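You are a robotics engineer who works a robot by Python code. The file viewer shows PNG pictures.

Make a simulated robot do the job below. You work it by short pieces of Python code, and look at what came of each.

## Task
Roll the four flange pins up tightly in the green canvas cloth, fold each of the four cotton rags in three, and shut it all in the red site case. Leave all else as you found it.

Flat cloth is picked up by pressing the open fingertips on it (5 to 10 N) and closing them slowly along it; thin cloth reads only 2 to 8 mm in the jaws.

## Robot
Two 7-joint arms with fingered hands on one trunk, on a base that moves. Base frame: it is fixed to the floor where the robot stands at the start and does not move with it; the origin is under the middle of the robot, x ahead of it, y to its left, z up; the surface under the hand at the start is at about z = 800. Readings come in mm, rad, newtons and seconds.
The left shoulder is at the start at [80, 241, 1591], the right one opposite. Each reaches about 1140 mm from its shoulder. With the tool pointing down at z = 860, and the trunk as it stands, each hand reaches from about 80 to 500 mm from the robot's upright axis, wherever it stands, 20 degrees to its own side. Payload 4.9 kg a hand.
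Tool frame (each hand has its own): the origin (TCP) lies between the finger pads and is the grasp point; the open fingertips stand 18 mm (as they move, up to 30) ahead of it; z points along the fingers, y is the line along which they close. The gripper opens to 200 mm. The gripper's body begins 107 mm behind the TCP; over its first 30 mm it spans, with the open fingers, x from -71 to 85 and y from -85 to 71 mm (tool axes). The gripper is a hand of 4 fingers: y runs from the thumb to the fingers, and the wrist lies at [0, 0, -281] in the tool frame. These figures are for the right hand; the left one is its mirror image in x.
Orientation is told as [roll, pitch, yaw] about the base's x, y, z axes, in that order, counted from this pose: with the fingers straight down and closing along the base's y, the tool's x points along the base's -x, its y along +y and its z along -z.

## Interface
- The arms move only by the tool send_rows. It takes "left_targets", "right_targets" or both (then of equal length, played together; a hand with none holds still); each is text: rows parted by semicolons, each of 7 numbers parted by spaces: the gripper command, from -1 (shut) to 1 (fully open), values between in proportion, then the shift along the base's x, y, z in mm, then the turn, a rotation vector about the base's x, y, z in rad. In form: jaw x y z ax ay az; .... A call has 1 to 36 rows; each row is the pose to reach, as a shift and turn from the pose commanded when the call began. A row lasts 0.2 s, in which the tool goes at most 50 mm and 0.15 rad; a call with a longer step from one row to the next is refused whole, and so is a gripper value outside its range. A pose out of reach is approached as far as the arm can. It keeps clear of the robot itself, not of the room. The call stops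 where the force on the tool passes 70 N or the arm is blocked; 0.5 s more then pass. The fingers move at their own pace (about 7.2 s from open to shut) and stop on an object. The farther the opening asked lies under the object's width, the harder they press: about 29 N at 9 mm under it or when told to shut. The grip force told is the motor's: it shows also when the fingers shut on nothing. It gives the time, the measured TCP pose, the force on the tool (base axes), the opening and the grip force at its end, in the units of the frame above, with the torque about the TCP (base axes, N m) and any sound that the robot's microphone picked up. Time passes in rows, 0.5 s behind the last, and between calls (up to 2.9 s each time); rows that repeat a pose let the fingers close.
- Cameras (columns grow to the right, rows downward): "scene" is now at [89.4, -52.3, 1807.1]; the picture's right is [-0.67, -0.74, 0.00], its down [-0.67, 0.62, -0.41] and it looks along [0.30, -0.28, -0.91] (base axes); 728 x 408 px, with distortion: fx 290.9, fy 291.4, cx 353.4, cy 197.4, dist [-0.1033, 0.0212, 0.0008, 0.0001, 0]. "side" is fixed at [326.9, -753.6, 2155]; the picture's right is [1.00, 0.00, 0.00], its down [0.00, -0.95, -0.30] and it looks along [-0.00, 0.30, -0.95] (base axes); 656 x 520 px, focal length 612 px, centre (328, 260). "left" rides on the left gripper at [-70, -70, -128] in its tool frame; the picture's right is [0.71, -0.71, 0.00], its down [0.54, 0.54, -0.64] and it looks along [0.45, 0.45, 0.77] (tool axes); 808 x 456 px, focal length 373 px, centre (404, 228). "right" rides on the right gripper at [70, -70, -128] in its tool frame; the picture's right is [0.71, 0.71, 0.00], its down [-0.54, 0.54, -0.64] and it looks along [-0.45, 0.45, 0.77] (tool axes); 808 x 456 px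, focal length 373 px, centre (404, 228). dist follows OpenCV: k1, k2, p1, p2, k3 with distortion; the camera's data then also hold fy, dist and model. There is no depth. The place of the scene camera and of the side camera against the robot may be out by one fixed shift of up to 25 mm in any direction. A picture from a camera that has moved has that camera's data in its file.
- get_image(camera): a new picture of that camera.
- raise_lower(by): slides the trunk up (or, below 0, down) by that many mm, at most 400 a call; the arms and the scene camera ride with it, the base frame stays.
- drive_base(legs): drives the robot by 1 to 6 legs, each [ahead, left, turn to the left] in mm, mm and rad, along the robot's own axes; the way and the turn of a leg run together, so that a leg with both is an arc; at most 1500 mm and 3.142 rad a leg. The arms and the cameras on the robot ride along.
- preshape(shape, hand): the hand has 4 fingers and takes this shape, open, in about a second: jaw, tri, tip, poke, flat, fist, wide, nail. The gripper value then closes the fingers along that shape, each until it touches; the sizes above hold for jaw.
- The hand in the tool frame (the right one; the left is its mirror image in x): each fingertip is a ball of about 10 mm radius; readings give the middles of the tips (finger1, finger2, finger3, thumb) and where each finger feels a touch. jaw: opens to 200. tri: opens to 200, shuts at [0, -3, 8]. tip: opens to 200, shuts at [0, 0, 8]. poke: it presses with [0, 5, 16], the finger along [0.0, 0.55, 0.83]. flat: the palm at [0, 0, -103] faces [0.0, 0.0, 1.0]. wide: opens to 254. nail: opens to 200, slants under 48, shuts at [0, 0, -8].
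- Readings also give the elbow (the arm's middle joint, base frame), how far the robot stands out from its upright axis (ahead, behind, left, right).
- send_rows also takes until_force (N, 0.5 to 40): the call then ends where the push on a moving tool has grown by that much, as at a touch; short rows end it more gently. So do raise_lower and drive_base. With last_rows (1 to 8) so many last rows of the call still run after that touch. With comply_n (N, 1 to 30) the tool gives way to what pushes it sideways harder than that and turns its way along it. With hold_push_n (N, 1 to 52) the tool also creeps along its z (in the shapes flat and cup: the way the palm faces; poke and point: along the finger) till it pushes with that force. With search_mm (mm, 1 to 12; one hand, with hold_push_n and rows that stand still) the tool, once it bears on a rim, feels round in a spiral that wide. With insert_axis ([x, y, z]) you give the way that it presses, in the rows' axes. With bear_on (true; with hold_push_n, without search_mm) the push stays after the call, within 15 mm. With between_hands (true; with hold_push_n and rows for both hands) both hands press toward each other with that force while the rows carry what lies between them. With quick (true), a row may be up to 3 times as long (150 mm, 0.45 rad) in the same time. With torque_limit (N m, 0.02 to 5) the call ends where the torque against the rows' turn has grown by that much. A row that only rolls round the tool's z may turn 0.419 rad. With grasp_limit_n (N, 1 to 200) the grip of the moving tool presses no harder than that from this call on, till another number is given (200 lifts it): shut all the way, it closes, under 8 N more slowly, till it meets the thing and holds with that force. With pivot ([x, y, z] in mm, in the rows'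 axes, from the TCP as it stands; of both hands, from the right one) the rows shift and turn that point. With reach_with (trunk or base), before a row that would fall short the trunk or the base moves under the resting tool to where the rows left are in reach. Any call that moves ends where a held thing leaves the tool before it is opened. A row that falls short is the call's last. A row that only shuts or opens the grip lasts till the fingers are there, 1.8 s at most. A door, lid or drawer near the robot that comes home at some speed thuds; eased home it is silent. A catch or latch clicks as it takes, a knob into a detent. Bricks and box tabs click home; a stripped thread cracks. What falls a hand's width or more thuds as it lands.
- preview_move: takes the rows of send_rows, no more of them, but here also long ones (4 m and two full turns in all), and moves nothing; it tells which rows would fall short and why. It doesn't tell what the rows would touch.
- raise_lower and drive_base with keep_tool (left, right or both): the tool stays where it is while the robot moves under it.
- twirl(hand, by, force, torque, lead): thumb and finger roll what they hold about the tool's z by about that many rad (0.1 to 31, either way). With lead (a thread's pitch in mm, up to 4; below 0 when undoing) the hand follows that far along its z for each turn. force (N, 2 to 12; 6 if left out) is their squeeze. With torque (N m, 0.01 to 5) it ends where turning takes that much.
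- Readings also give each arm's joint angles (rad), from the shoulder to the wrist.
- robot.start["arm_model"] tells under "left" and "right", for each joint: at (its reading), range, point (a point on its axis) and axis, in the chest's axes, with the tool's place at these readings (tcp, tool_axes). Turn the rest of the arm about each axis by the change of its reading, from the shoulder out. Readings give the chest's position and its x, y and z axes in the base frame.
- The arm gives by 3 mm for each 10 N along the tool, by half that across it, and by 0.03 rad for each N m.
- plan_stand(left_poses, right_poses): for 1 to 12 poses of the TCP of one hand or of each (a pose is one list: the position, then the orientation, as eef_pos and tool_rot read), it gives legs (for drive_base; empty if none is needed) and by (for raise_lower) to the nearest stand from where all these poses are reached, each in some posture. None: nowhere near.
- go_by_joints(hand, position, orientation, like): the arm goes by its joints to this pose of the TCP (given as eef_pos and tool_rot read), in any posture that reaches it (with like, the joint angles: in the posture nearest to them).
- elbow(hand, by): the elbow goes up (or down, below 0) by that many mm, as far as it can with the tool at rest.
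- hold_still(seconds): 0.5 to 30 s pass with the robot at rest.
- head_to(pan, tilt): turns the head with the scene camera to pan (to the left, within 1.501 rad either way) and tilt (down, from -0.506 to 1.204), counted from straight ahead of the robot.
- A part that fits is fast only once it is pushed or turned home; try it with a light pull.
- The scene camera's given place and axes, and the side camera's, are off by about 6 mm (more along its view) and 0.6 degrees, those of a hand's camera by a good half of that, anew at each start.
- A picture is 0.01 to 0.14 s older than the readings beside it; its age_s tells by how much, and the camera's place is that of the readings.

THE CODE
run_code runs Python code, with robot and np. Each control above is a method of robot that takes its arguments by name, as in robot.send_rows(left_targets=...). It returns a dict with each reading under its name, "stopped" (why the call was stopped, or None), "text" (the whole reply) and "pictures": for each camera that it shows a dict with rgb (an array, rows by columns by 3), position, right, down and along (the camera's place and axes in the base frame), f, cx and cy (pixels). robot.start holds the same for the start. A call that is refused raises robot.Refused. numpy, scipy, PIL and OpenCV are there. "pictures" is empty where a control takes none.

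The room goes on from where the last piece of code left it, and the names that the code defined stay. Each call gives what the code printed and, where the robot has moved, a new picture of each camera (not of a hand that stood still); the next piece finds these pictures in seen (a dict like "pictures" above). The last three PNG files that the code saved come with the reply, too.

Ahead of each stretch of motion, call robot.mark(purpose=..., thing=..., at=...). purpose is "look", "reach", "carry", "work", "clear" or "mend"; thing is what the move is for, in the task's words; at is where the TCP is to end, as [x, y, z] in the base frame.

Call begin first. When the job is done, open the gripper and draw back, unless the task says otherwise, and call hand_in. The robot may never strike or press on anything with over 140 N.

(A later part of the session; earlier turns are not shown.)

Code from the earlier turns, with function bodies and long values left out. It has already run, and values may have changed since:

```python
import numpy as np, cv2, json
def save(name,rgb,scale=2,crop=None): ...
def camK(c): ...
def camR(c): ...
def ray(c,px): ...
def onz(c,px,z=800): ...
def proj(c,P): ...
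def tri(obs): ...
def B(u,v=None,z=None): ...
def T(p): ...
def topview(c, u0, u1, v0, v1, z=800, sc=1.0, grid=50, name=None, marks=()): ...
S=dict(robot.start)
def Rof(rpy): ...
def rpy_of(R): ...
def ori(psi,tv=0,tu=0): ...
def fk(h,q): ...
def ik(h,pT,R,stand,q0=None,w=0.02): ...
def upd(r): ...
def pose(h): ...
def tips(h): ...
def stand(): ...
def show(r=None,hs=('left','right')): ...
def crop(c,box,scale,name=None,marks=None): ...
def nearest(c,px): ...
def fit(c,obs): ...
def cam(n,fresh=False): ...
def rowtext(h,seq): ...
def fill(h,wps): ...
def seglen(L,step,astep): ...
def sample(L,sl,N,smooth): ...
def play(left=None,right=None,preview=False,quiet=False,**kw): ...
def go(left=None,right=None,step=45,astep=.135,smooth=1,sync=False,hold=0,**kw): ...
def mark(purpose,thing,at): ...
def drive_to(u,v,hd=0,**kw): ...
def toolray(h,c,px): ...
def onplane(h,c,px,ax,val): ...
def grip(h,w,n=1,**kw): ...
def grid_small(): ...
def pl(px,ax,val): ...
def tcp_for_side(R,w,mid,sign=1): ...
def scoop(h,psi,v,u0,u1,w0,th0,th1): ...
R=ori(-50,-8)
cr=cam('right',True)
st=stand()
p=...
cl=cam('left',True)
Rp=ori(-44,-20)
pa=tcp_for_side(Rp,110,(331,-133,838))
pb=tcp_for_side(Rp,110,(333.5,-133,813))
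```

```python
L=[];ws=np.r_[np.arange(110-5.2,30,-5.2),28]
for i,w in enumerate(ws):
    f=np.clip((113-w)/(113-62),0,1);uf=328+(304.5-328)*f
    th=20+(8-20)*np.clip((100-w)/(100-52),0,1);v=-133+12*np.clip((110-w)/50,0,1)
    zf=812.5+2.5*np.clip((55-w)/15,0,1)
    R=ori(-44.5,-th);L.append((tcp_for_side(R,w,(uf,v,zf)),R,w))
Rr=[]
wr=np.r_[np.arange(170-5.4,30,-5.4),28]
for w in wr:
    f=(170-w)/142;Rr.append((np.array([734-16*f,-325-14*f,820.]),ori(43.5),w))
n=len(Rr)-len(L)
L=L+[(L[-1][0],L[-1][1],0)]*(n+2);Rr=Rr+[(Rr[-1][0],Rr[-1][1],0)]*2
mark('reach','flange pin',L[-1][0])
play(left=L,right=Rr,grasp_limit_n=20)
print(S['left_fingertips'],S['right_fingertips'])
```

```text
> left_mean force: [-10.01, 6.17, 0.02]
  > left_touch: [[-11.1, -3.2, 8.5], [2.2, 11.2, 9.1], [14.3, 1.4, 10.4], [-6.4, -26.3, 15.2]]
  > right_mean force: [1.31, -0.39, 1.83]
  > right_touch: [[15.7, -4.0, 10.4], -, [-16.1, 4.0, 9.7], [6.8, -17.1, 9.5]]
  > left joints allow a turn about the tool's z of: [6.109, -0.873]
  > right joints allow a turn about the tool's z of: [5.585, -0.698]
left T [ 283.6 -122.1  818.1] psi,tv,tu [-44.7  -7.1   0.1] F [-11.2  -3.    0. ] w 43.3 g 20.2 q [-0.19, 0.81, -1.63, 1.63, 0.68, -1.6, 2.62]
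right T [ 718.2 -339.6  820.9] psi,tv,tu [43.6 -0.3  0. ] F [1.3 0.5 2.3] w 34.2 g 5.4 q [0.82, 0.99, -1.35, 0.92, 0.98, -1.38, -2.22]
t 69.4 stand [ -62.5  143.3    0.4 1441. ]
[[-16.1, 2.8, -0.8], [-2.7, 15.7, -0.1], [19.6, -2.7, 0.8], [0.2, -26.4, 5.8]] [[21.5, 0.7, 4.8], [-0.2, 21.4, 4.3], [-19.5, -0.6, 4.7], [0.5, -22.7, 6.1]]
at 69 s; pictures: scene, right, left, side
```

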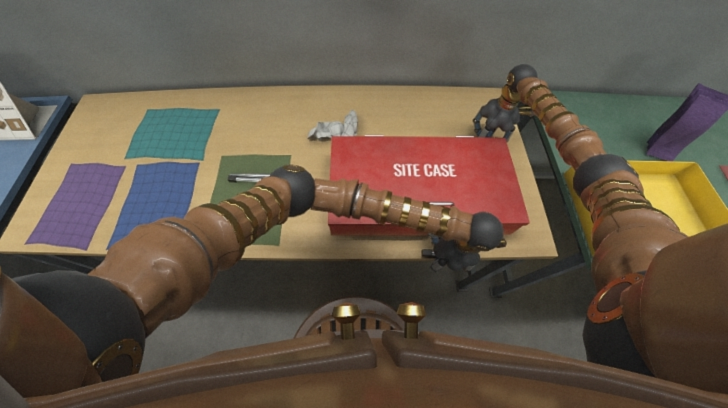

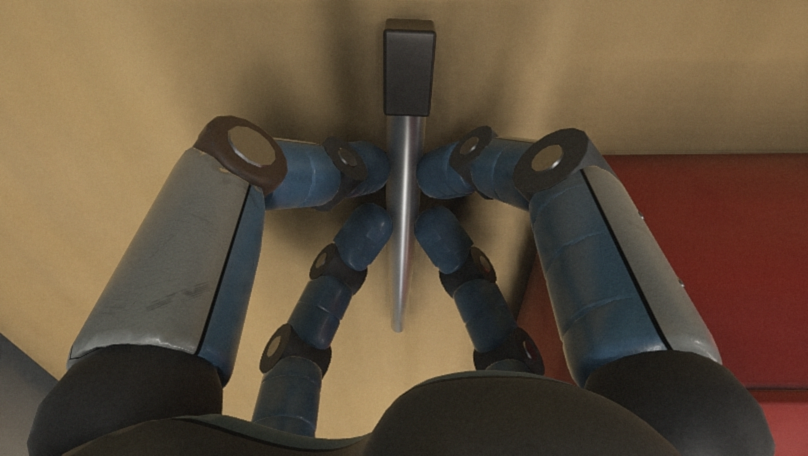

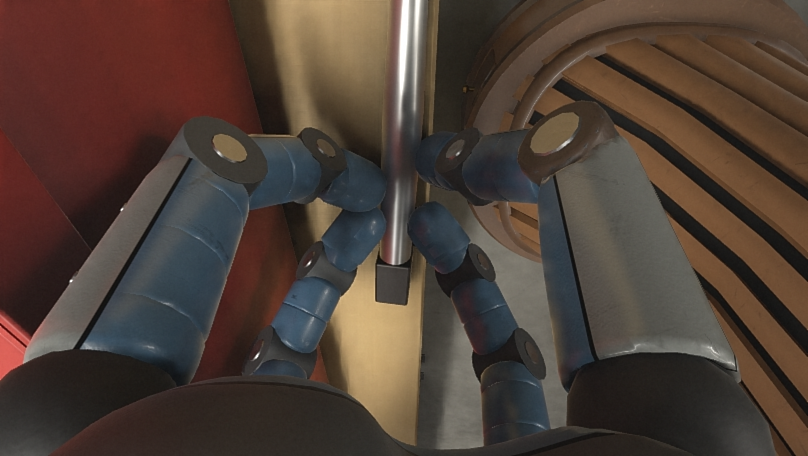

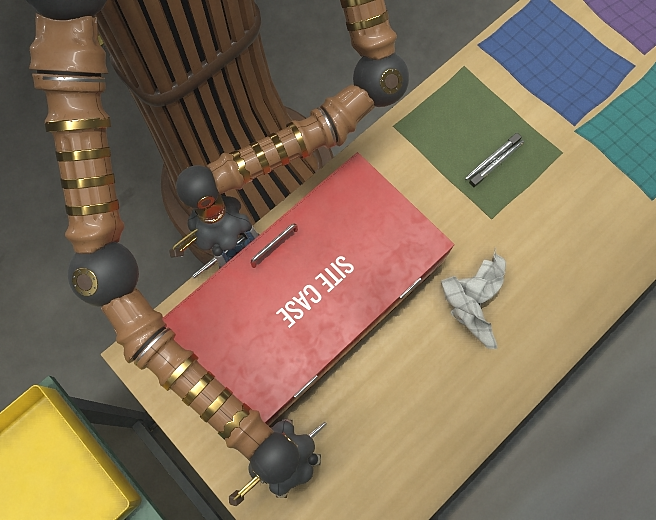

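```python
cl=cam('left',True)
print(tips('left'),tips('right'))
topview(cl,230,360,-200,-20,809,7,grid=10,name='a.png',marks=tips('left'))
topview(cam('side',True),240,700,-450,250,809,2,grid=50,name='b.png')
r=robot.get_image(camera='right');print(r['text'])
```

```text
[[ 296.8 -131.5  820.5]
 [ 296.4 -112.9  819.8]
 [ 268.  -110.2  815.4]
 [ 265.7 -140.7  810. ]] [[ 702.2 -353.9  816. ]
 [ 703.6 -323.9  816.5]
 [ 732.8 -326.6  816.3]
 [ 733.5 -356.4  814.9]]
taken
at 69 s; pictures: a.png, b.png
```

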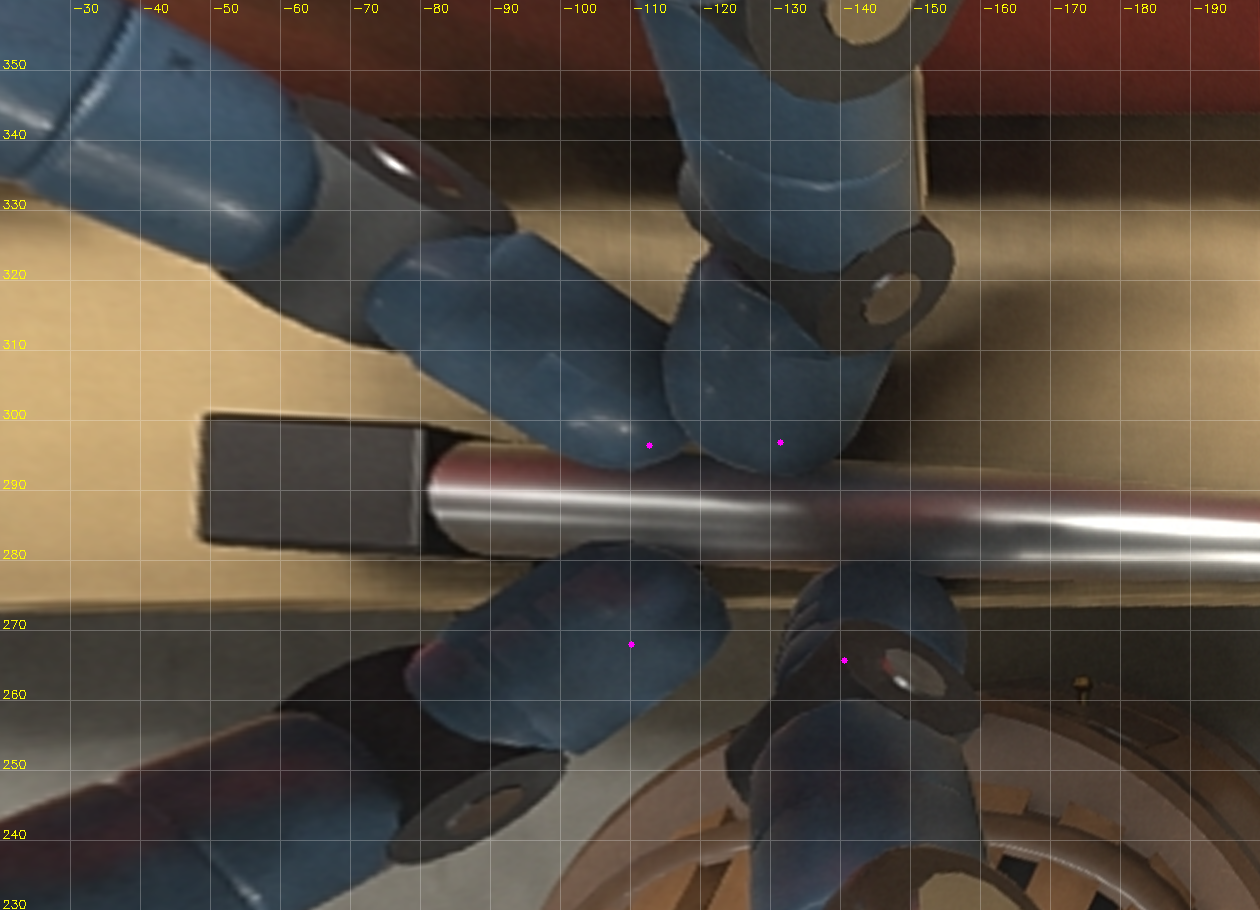

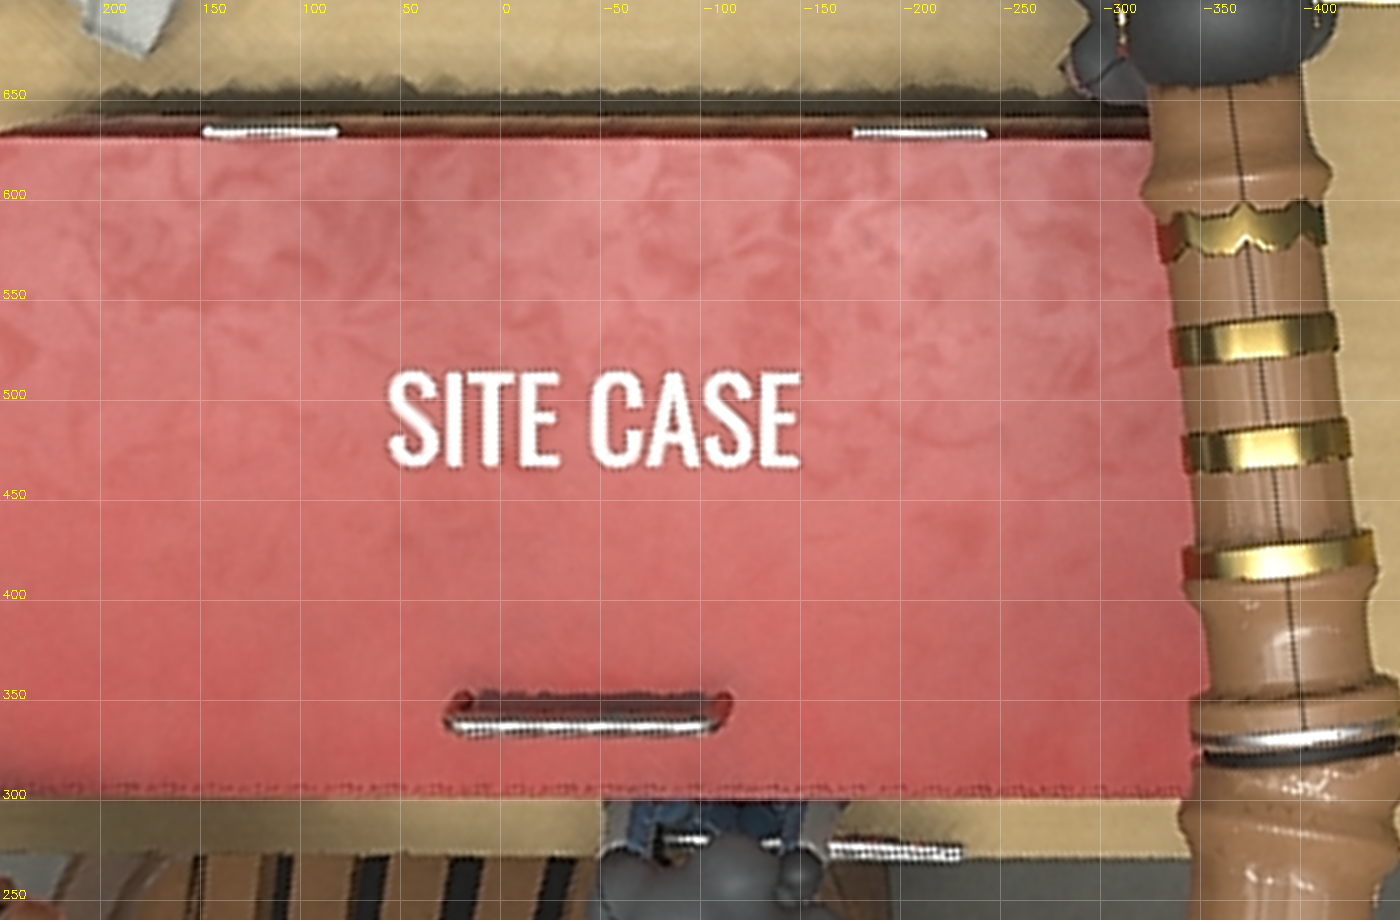

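```python
mark('mend','flange pin',(286,-121,818))
R=ori(-47,-6);pr,Rr_=pose('right');pr=T(pr)
pl_=np.array([285.,-121,820.5])
L=[(np.array([284.,-122,819.5]),ori(-45.5,-7),34),(pl_,R,39),(pl_,R,39),(pl_,R,34),(pl_+[1,0,0],R,29),(pl_+[1.5,0,-1],R,26),(pl_+[1.5,0,-2.3],R,24),(pl_+[1.5,0,-2.3],R,24)]
Rr=[(np.array([718,-339.5,z]),Rr_,0) for z in (819.5,818.5,817.5,817.2,817.2,817.2,817.2,817.2)]
play(left=L,right=Rr,grasp_limit_n=14)
print(S['left_fingertips'],S['right_fingertips']);print(tips('left'),tips('right'))
```

```text
STOPPED: stopped in row 8 (left hand): the held thing left the tool; the commanded pose is now the measured one
  > left_touch: [[-17.2, -4.5, 11.3], [4.3, 15.1, 10.3], [16.3, 4.9, 11.3], [-4.8, -12.7, 8.7]]
  > right_touch: [[16.6, -3.9, 8.5], [-5.7, 15.5, 9.4], [-15.9, 3.5, 8.2], [6.3, -15.5, 8.8]]
  > left joints allow a turn about the tool's z of: [5.934, -0.873]
  > right joints allow a turn about the tool's z of: [5.585, -0.698]
  > stopped in row 8 (left hand): the held thing left the tool; the commanded pose is now the measured one
left T [ 291.2 -119.7  820.7] psi,tv,tu [-45.8  -6.7   0.1] F [-1.7  0.8  0.7] w 33.8 g 8.5 q [-0.17, 0.81, -1.63, 1.63, 0.69, -1.6, 2.59]
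right T [ 718.6 -339.6  820.2] psi,tv,tu [43.6 -0.3  0. ] F [-0.2  0.2  3. ] w 34.2 g 4.6 q [0.82, 0.99, -1.35, 0.92, 0.98, -1.38, -2.23]
t 72.3 stand [ -62.5  143.3    0.4 1440.9]
[[-21.6, 1.6, 4.2], [-1.0, 19.1, 3.7], [20.8, 0.3, 3.9], [0.5, -19.3, 4.5]] [[21.5, 0.7, 4.8], [0.8, 21.5, 4.7], [-19.5, -0.6, 4.7], [0.5, -22.7, 6.1]]
[[ 307.8 -134.   818.4]
 [ 305.9 -107.1  818.7]
 [ 277.5 -104.5  815.2]
 [ 277.6 -132.8  814.6]] [[ 702.6 -353.9  815.3]
 [ 703.2 -324.5  815.4]
 [ 733.2 -326.5  815.6]
 [ 733.9 -356.3  814.2]]
at 72 s; pictures: scene, left, side
```

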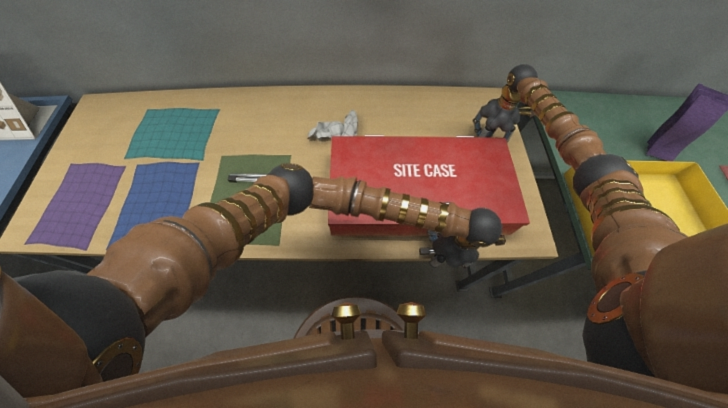

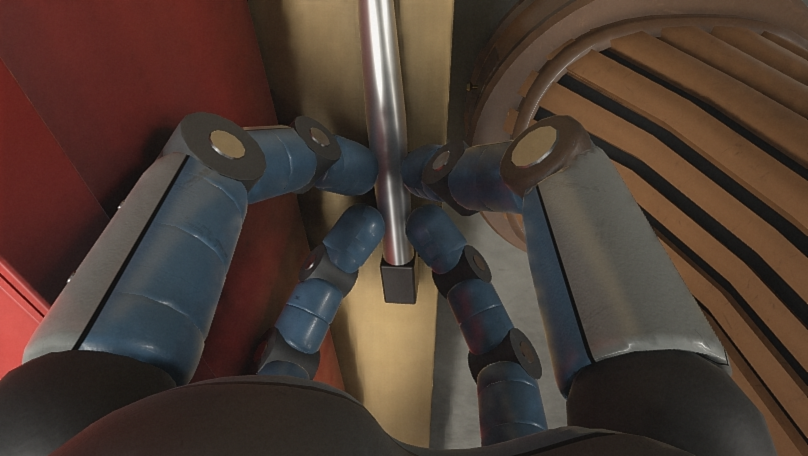

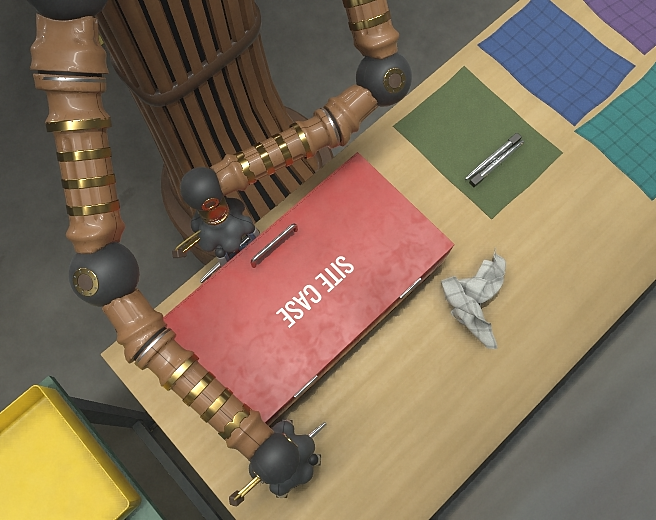

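```python
mark('reach','flange pin',(291,-120,818))
pl_,Rl=pose('left');pl_=T(pl_);pr,Rr_=pose('right');pr=T(pr)
zs=[-2,-4,-4.5,-4.5,-4.5,-4.5,-4.5]
ws=[26,26,26,0,0,0,0]
play(left=[(pl_+[0,0,z],Rl,w) for z,w in zip(zs,ws)],right=[(pr+[0,0,z],Rr_,w) for z,w in zip(zs,ws)],grasp_limit_n=20)
print(S['left_fingertips'],S['right_fingertips']);print(tips('left'),tips('right'))
```

```text
> left_mean force: [-0.69, 1.37, 9.92]
  > left_touch: [[-17.9, -3.3, 12.7], [3.9, 14.8, 12.9], [12.6, 3.7, 11.4], [-4.7, -10.6, 7.9]]
  > right_mean force: [-2.26, 1.42, 10.1]
  > right_touch: [[16.1, -3.0, 8.7], [-4.0, 14.9, 7.6], [-15.1, 4.0, 9.2], [6.1, -16.7, 8.4]]
  > left joints allow a turn about the tool's z of: [5.934, -0.873]
  > right joints allow a turn about the tool's z of: [5.585, -0.698]
left T [ 290.9 -120.3  819.5] psi,tv,tu [-45.9  -6.8  -0.1] F [-1.1 -0.   8.9] w 30.7 g 19.5 q [-0.18, 0.81, -1.63, 1.62, 0.69, -1.59, 2.58]
right T [ 718.8 -339.5  819.2] psi,tv,tu [43.6 -0.3  0. ] F [-2.7 -0.4 10.2] w 33.8 g 4.9 q [0.81, 0.99, -1.35, 0.91, 0.98, -1.37, -2.23]
t 74.0 stand [ -62.6  143.4    0.4 1441. ]
[[-20.3, 1.3, 4.1], [-1.1, 19.1, 3.7], [17.2, -2.0, 2.7], [0.3, -16.2, 3.7]] [[21.5, 0.7, 4.8], [0.5, 19.9, 4.5], [-19.5, -0.6, 4.7], [0.6, -21.7, 6.0]]
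[[ 306.4 -133.9  817.2]
 [ 305.7 -107.7  817.5]
 [ 277.9 -109.3  815.2]
 [ 279.6 -131.3  814.4]] [[ 702.8 -353.8  814.3]
 [ 704.8 -325.4  814.6]
 [ 733.4 -326.5  814.6]
 [ 733.4 -355.6  813.3]]
at 74 s; pictures: scene, left, side
```

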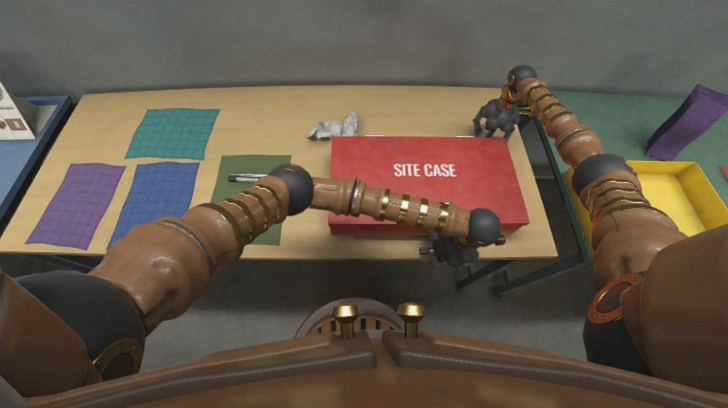

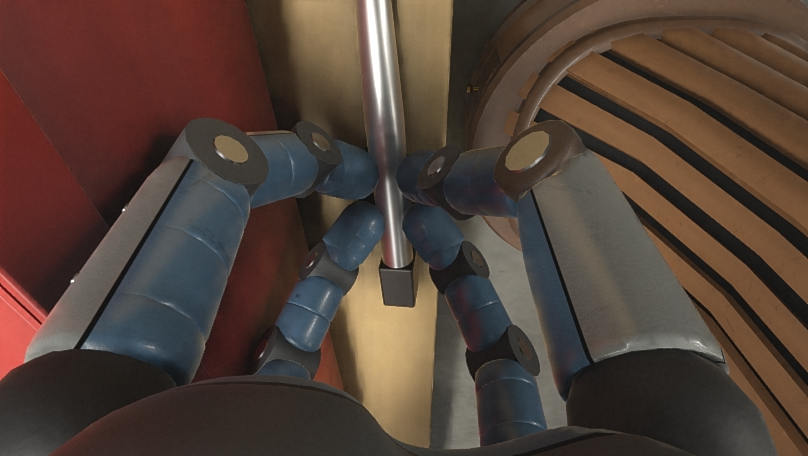

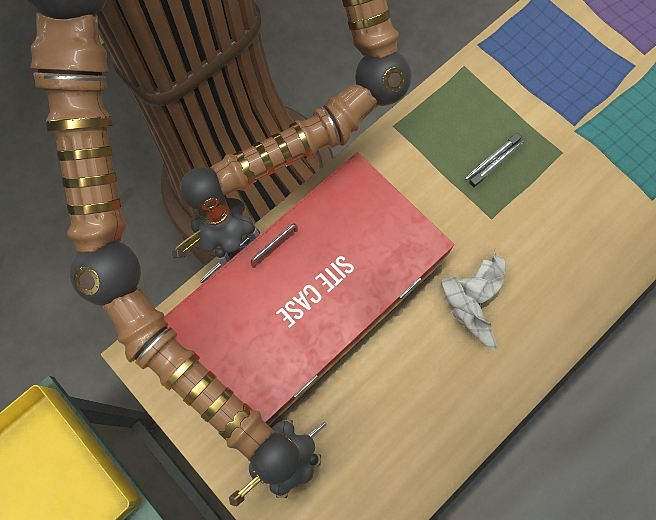

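```python
mark('carry','flange pin',(526,518,833))
go(left=[((291,-116,830),None,0),((291,-95,834),None,0)],right=[((720,-337,832),None,0),((724,-320,838),None,0)],step=10)
print(S['left_fingertips'],S['right_fingertips'])
```

```text
STOPPED: stopped in row 5 (right hand): the held thing left the tool; the commanded pose is now the measured one
  > left_touch: [[-12.9, 3.0, 12.1], [0.1, 12.1, 10.9], [11.6, 0.0, 12.1], [-4.3, -11.3, 10.6]]
  > left joints allow a turn about the tool's z of: [6.109, -0.873]
  > right joints allow a turn about the tool's z of: [5.585, -0.873]
  > stopped in row 5 (right hand): the held thing left the tool; the commanded pose is now the measured one
left T [290.6 -98.8 829.2] psi,tv,tu [-45.8  -6.8   0.1] F [-3.6  0.8 -4.6] w 29.2 g 20.6 q [-0.11, 0.8, -1.66, 1.7, 0.68, -1.63, 2.59]
right T [ 723.2 -324.4  832.7] psi,tv,tu [43.7 -0.3 -0.1] F [ 0.2  0.2 -0.8] w 29.8 g 0.0 q [0.81, 1.0, -1.35, 0.96, 0.97, -1.4, -2.19]
t 75.3 stand [ -62.6  143.4    0.4 1440.9]
[[-17.3, 5.7, 2.0], [-2.2, 16.3, 2.7], [15.8, -5.1, 2.3], [-0.1, -13.7, 3.7]] [[22.2, -0.1, 6.6], [0.6, 22.2, 7.6], [-20.5, 0.3, 5.6], [-0.2, -23.1, 7.3]]
at 76 s; pictures: scene, right, left, side
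```

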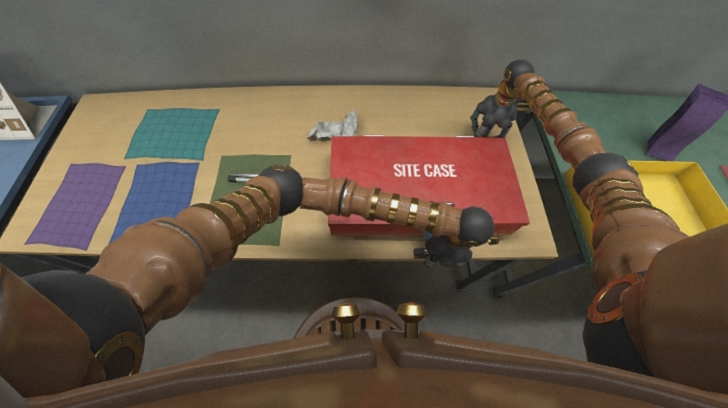

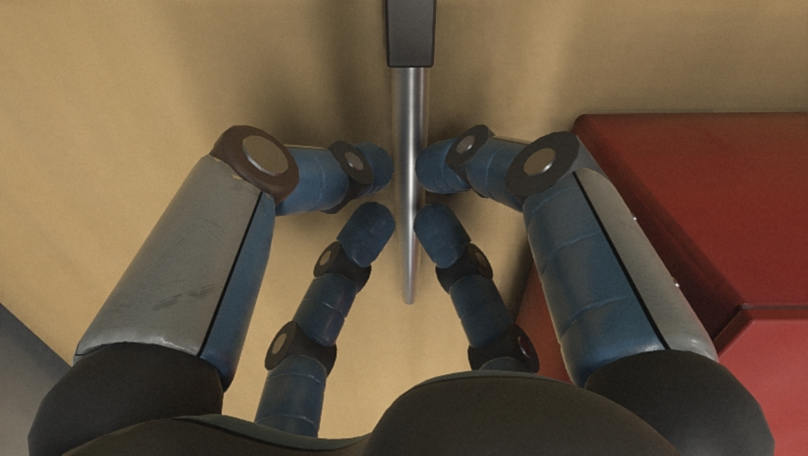

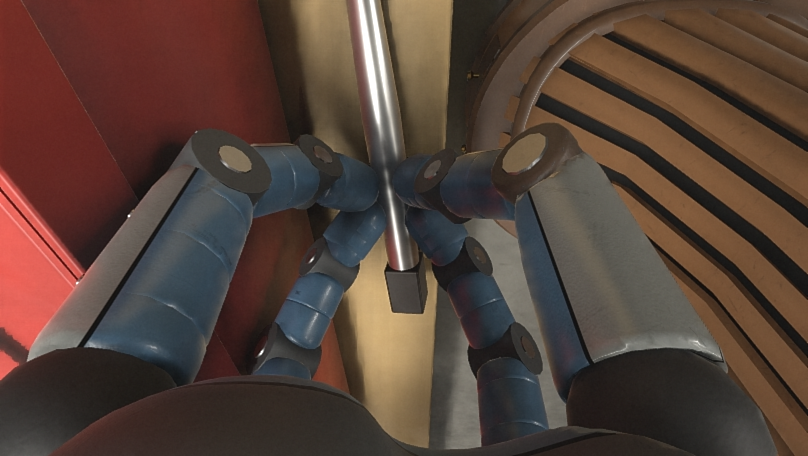

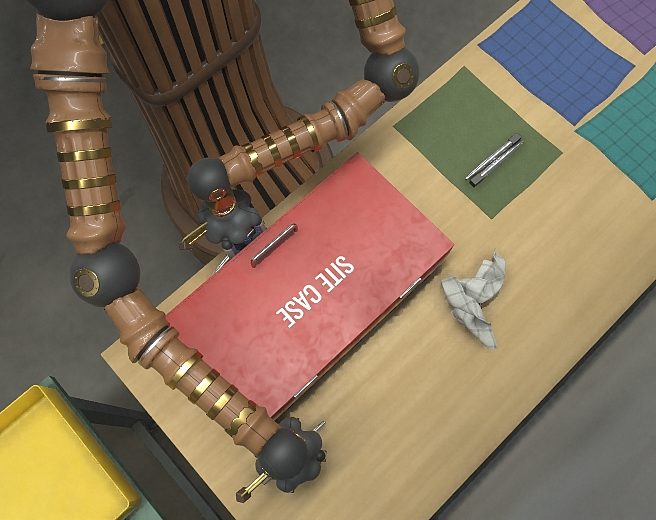

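```python
cr=cam('right',True)
print([T(onz(cr,px,809)) for px in ((410,75),(409,180),(408,302))])
mark('carry','flange pin',(495,518,834))
go(left=[((290,0,830),ori(-48,-7),0),((290,200,830),None,0),((293,345,831),None,0),((380,470,834),ori(-50,-8),0),((492,517,836),ori(-52,-8),0)],
   right=[((721,-331,833),ori(43.5),50),((719,-340,828),ori(43.5),50)],step=35)
print(S['left_fingertips'])
cl=cam('left',True)
topview(cl,420,680,380,680,815,4,grid=10,name='a.png')
topview(cam('side',True),400,700,330,700,812,3,grid=10,name='b.png')
```

```text
[array([ 720.5, -374.3,  809. ]), array([ 721.7, -325. ,  809. ]), array([ 723.9, -232.7,  809. ])]
  > left_touch: [[-12.0, 2.7, 11.6], [0.7, 12.3, 9.5], [12.0, -0.9, 11.4], [-2.9, -10.9, 10.2]]
  > left joints allow a turn about the tool's z of: [5.061, -2.443]
  > right joints allow a turn about the tool's z of: [5.585, -0.698]
left T [491.9 516.6 835.4] psi,tv,tu [-51.6  -8.    0.1] F [-1.8  0.4 -2.3] w 29.2 g 19.9 q [1.11, 1.48, -2.3, 1.93, 1.0, -0.87, 1.76]
right T [ 719.1 -340.3  828.1] psi,tv,tu [43.7 -0.2 -0.1] F [-0.   0.7 -1.1] w 49.1 g 0.1 q [0.83, 1.0, -1.34, 0.94, 0.98, -1.39, -2.23]
t 82.1 stand [ -62.6  143.4    0.4 1440.9]
[[-16.4, 7.8, 2.3], [-2.2, 16.3, 2.7], [15.8, -5.1, 2.3], [0.3, -12.9, 2.6]]
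at 82 s; pictures: scene, right, left, side, a.png, b.png
```

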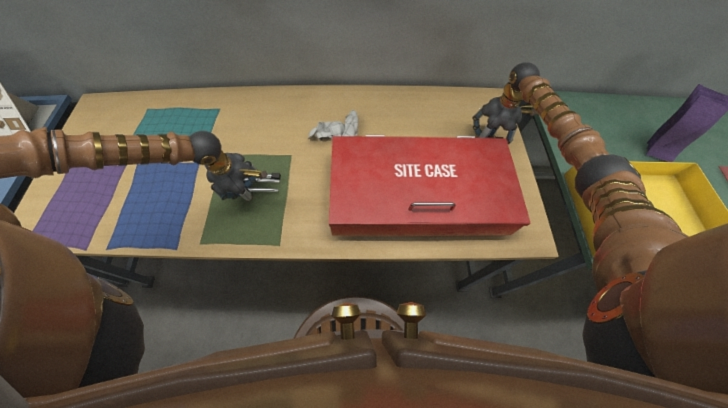

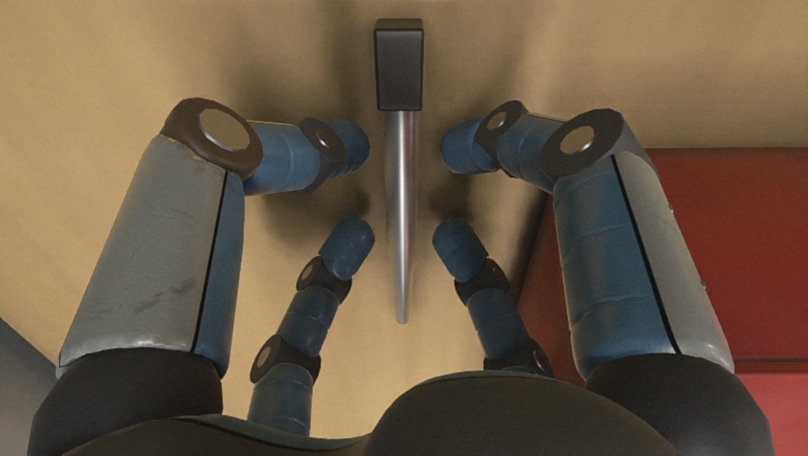

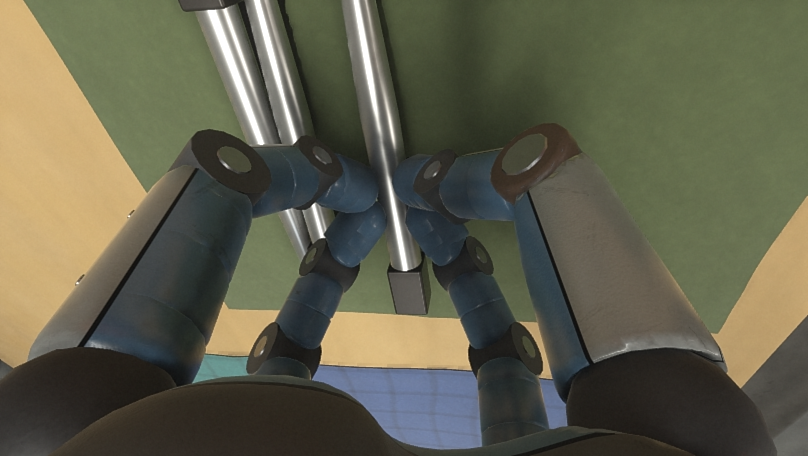

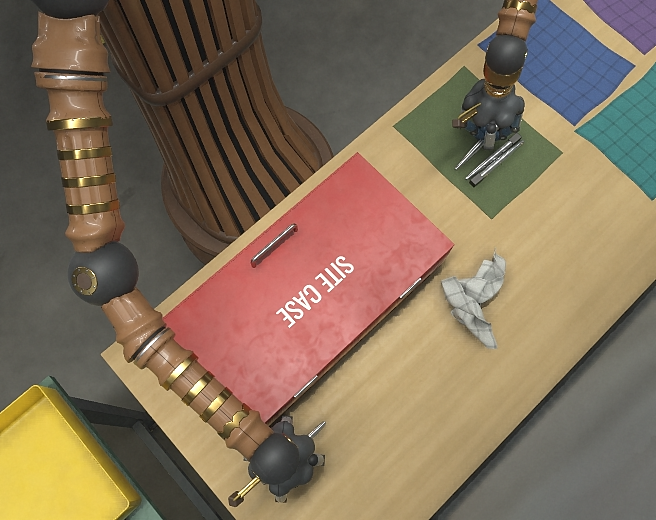

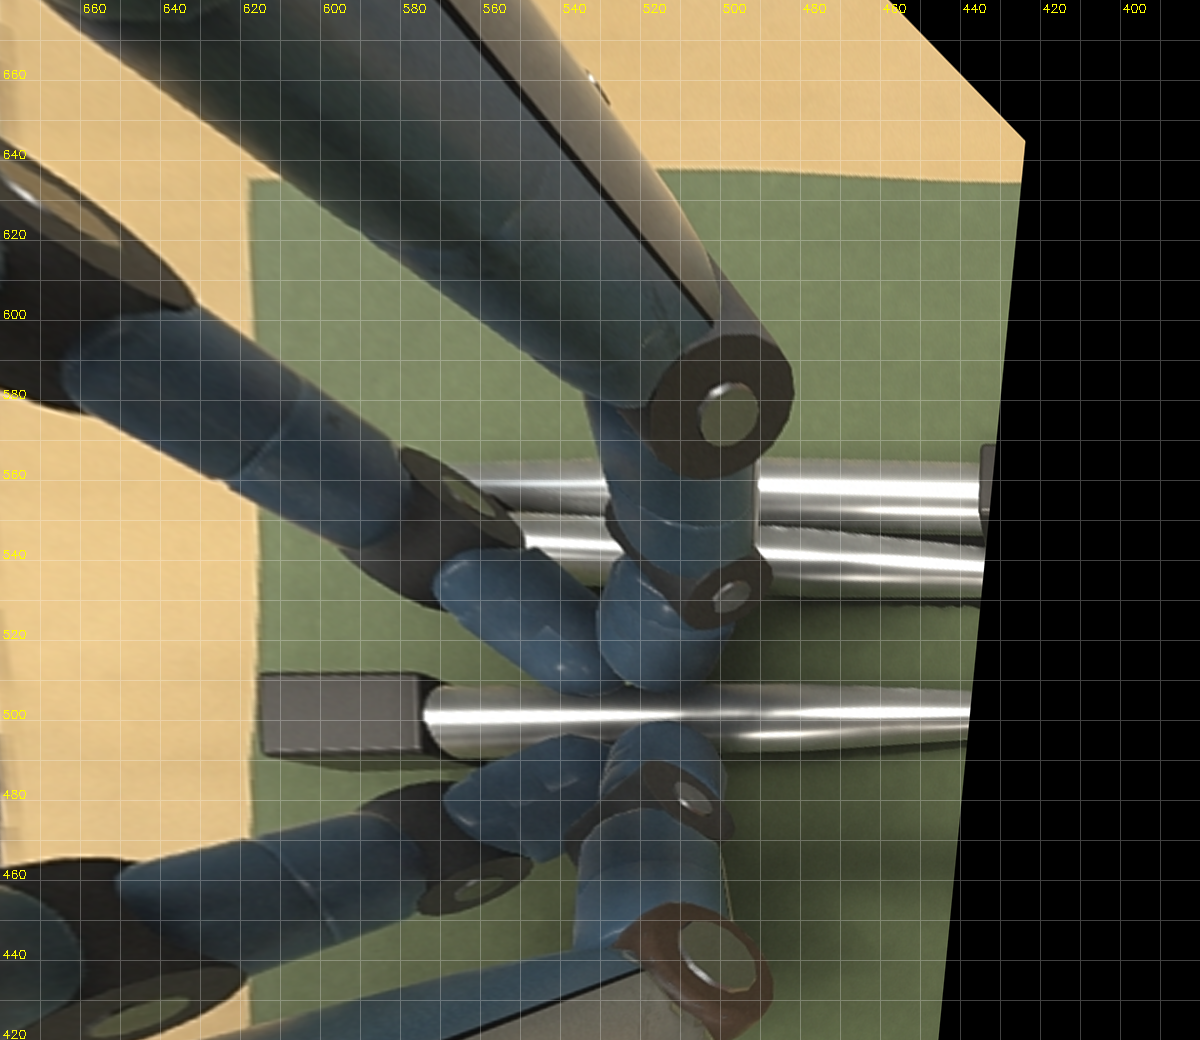

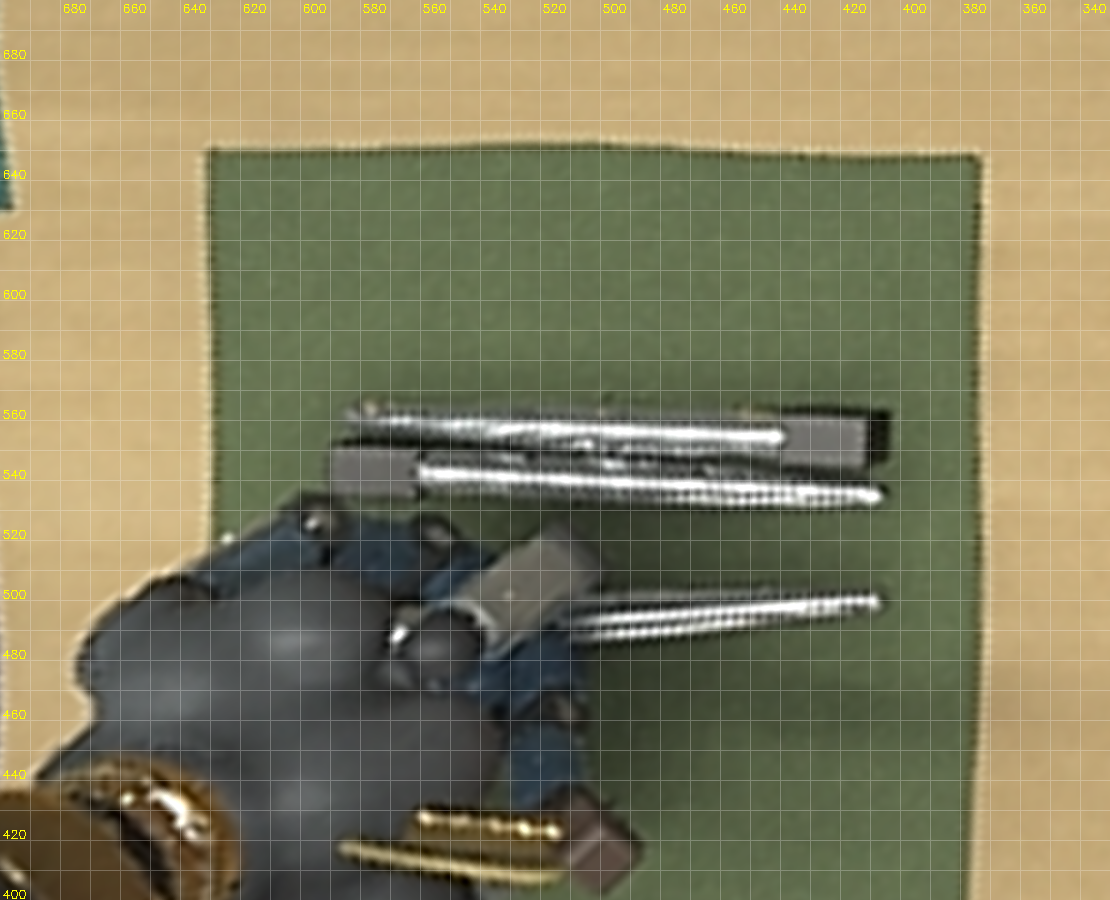

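```python
mark('carry','flange pin',(520,517,833))
go(left=[((520,516,836),ori(-57,-8),0),((520,516,832),None,0)],right=[((721,-340,819),ori(43.5),50)],step=15,quiet=True)
mark('clear','flange pin',(520,517,880))
p=np.array([520,516,833.]);R=ori(-57,-8);pr=np.array([721,-340,819.]);Rr_=ori(43.5)
play(left=[(p,R,44)],right=[(pr,Rr_,0)],quiet=True,grasp_limit_n=20)
play(left=[(p+[-1,0,8],R,50),(p+[-4,0,28],R,55),(p+[-12,0,55],R,55)],right=[(pr,Rr_,0)]*3)
print(S['right_fingertips'])
cl=cam('left',True)
topview(cl,420,680,380,680,812,4,grid=10,name='a.png')
```

```text
> right_touch: [[12.3, 0.6, 6.1], [-1.2, 12.3, 6.0], [-8.5, -2.0, 8.2], [3.7, -14.0, 7.7]]
  > left joints allow a turn about the tool's z of: [4.887, -2.443]
  > right joints allow a turn about the tool's z of: [5.585, -0.698]
left T [507.7 515.9 887.7] psi,tv,tu [-57.2  -8.1  -0. ] F [-1.2  0.7 -0.4] w 55.2 g 0.0 q [1.12, 1.54, -2.21, 1.98, 1.09, -0.93, 1.62]
right T [ 720.6 -340.8  818. ] psi,tv,tu [43.3 -0.2  0.1] F [-0.9 -0.1  0.2] w 25.0 g 20.0 q [0.81, 0.99, -1.34, 0.9, 0.98, -1.37, -2.24]
t 85.4 stand [ -62.5  143.3    0.4 1439.9]
[[17.7, 5.2, 6.0], [3.5, 16.6, 6.2], [-12.9, -5.8, 3.3], [-0.2, -17.8, 5.6]]
at 85 s; pictures: scene, right, left, side, a.png
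```

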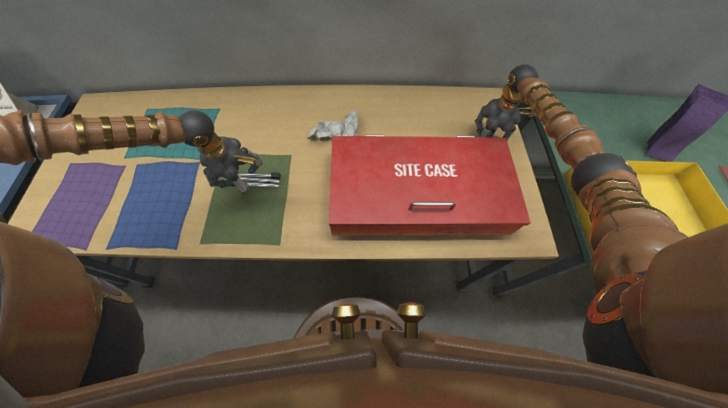

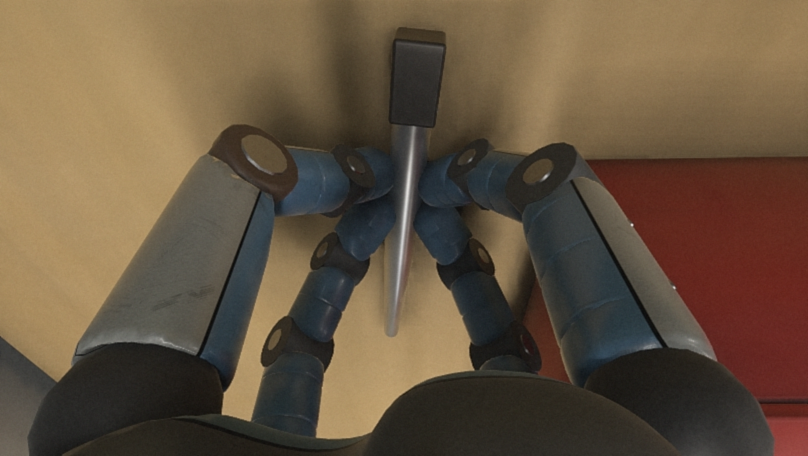

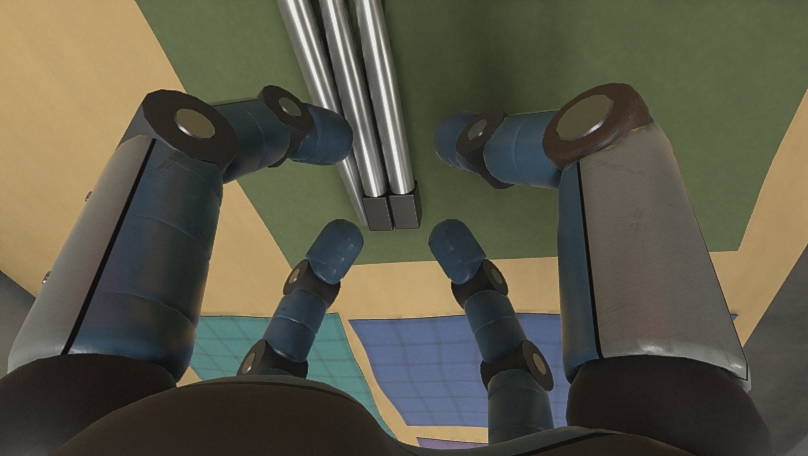

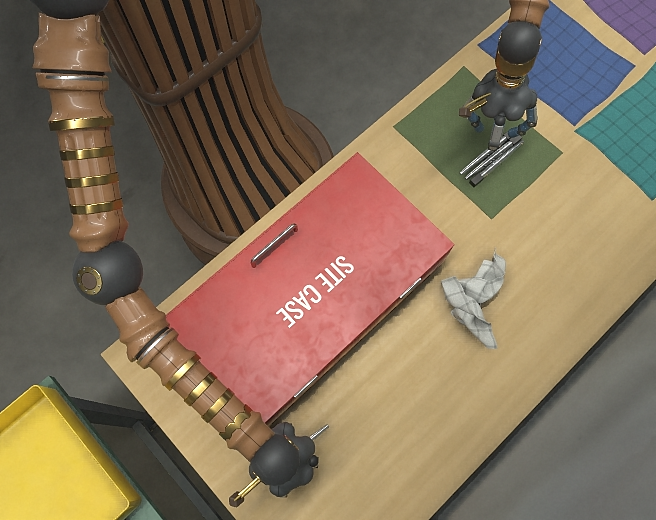

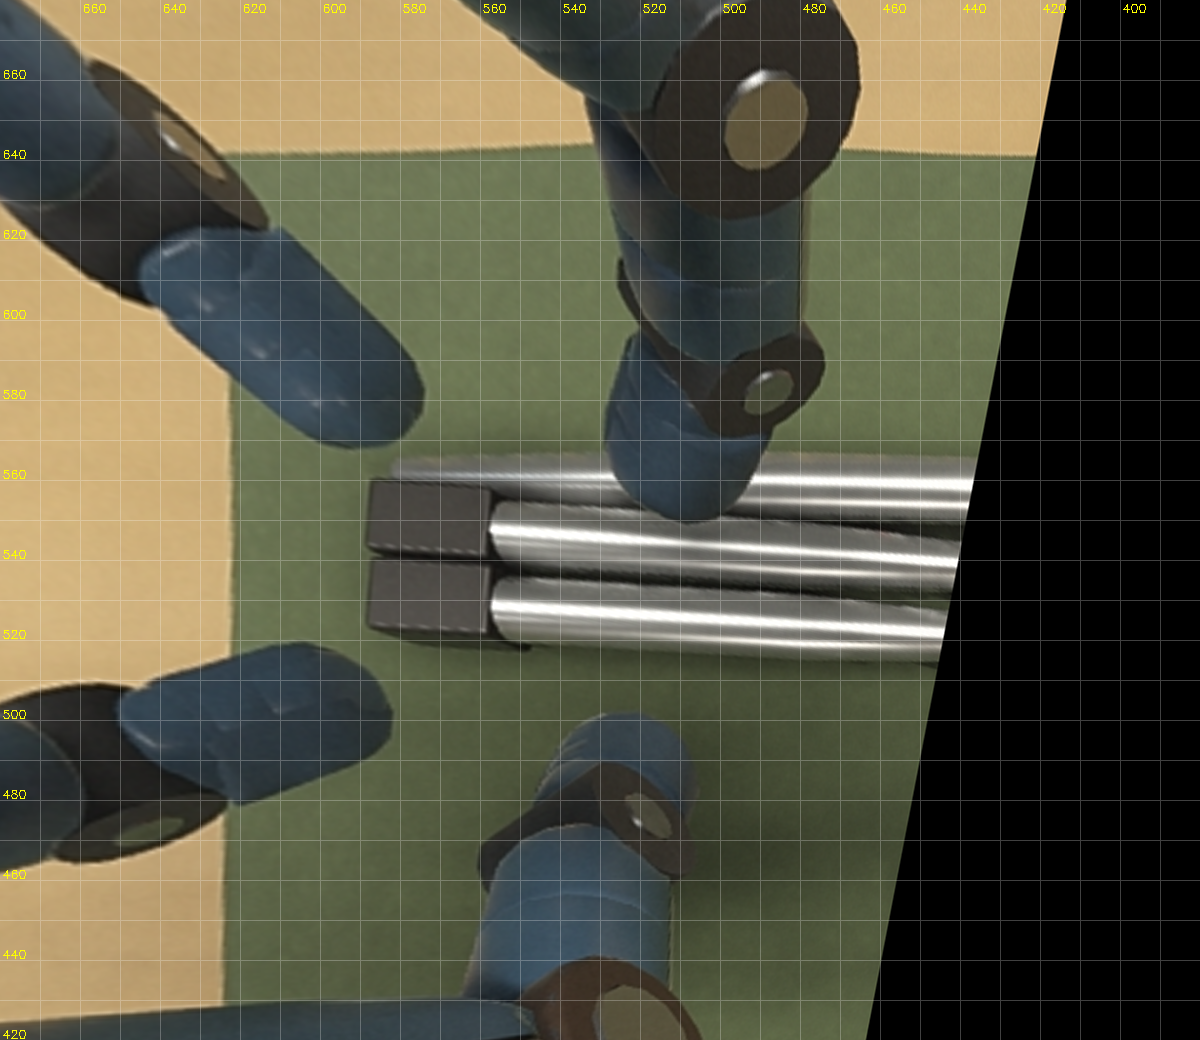

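```python
mark('carry','flange pin',(720,-250,965))
go(left=[((540,600,920),ori(-90),60),((600,690,930),ori(-150),60)],right=[((724,-338,870),None,0),((720,-300,965),None,0),((640,-60,985),ori(43),0),((590,130,985),ori(42),0)])
mark('carry','flange pin',(590,480,985))
drive_to(-50,500,0,keep_tool='left')
mark('carry','flange pin',(532,481,865))
go(right=[((540,481,900),ori(39),0),((532,481,862),ori(39),0)])
cr=cam('right',True)
topview(cr,420,680,360,640,856,4,grid=10,name='a.png')
topview(cam('side',True),400,700,330,700,812,3,grid=10,name='b.png')
```

```text
> right_touch: [[12.7, 0.4, 7.7], [-2.8, 12.3, 7.6], [-10.0, -1.2, 6.9], [4.8, -13.8, 7.7]]
  > left joints allow a turn about the tool's z of: [2.269, -3.84]
  > right joints allow a turn about the tool's z of: [4.363, -1.92]
left T [600.5 690.3 929.6] psi,tv,tu [-150.     0.1    0.2] F [-1.9  1.  -0.1] w 59.0 g 0.1 q [1.08, 1.6, -2.14, 1.47, 1.66, -1.0, -0.7]
right T [590.8 131.6 985. ] psi,tv,tu [41.9 -0.1  0.1] F [-0.3  0.4 -3. ] w 25.4 g 19.5 q [0.45, 0.98, -1.38, 1.69, 0.98, -1.79, -1.18]
t 89.8 stand [ -62.5  143.3    0.4 1441.4]
  > right_touch: [[12.4, -0.5, 6.7], [-2.8, 11.2, 7.2], [-10.3, -1.5, 6.7], [3.9, -13.0, 8.8]]
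left T [600.1 695.4 930.3] psi,tv,tu [-149.9    0.1    0.2] F [-1.7  1.3  0.6] w 59.0 g 0.1 q [0.66, 1.6, -2.12, 1.76, 1.48, -1.03, 0.08]
right T [602.3 487.8 984.6] psi,tv,tu [41.5 -0.1  0.1] F [-0.9  0.  -3.2] w 25.4 g 19.9 q [0.45, 0.98, -1.38, 1.69, 0.99, -1.8, -1.18]
t 98.2 stand [ -53.1  503.7    0.1 1439.4]
  > right_touch: [[11.7, -1.9, 6.7], [-3.3, 11.0, 7.6], [-9.5, -1.1, 6.9], [3.8, -13.0, 8.1]]
  > right joints allow a turn about the tool's z of: [4.712, -2.094]
right T [532.4 479.8 861.6] psi,tv,tu [39.3  0.1 -0.1] F [ 0.1  0.7 -2.8] w 24.8 g 19.8 q [0.58, 0.8, -1.58, 1.74, 0.8, -1.68, -1.14]
t 100.7 stand [ -53.1  503.7    0.1 1439.4]
at 101 s; pictures: scene, right, left, side, a.png, b.png
```

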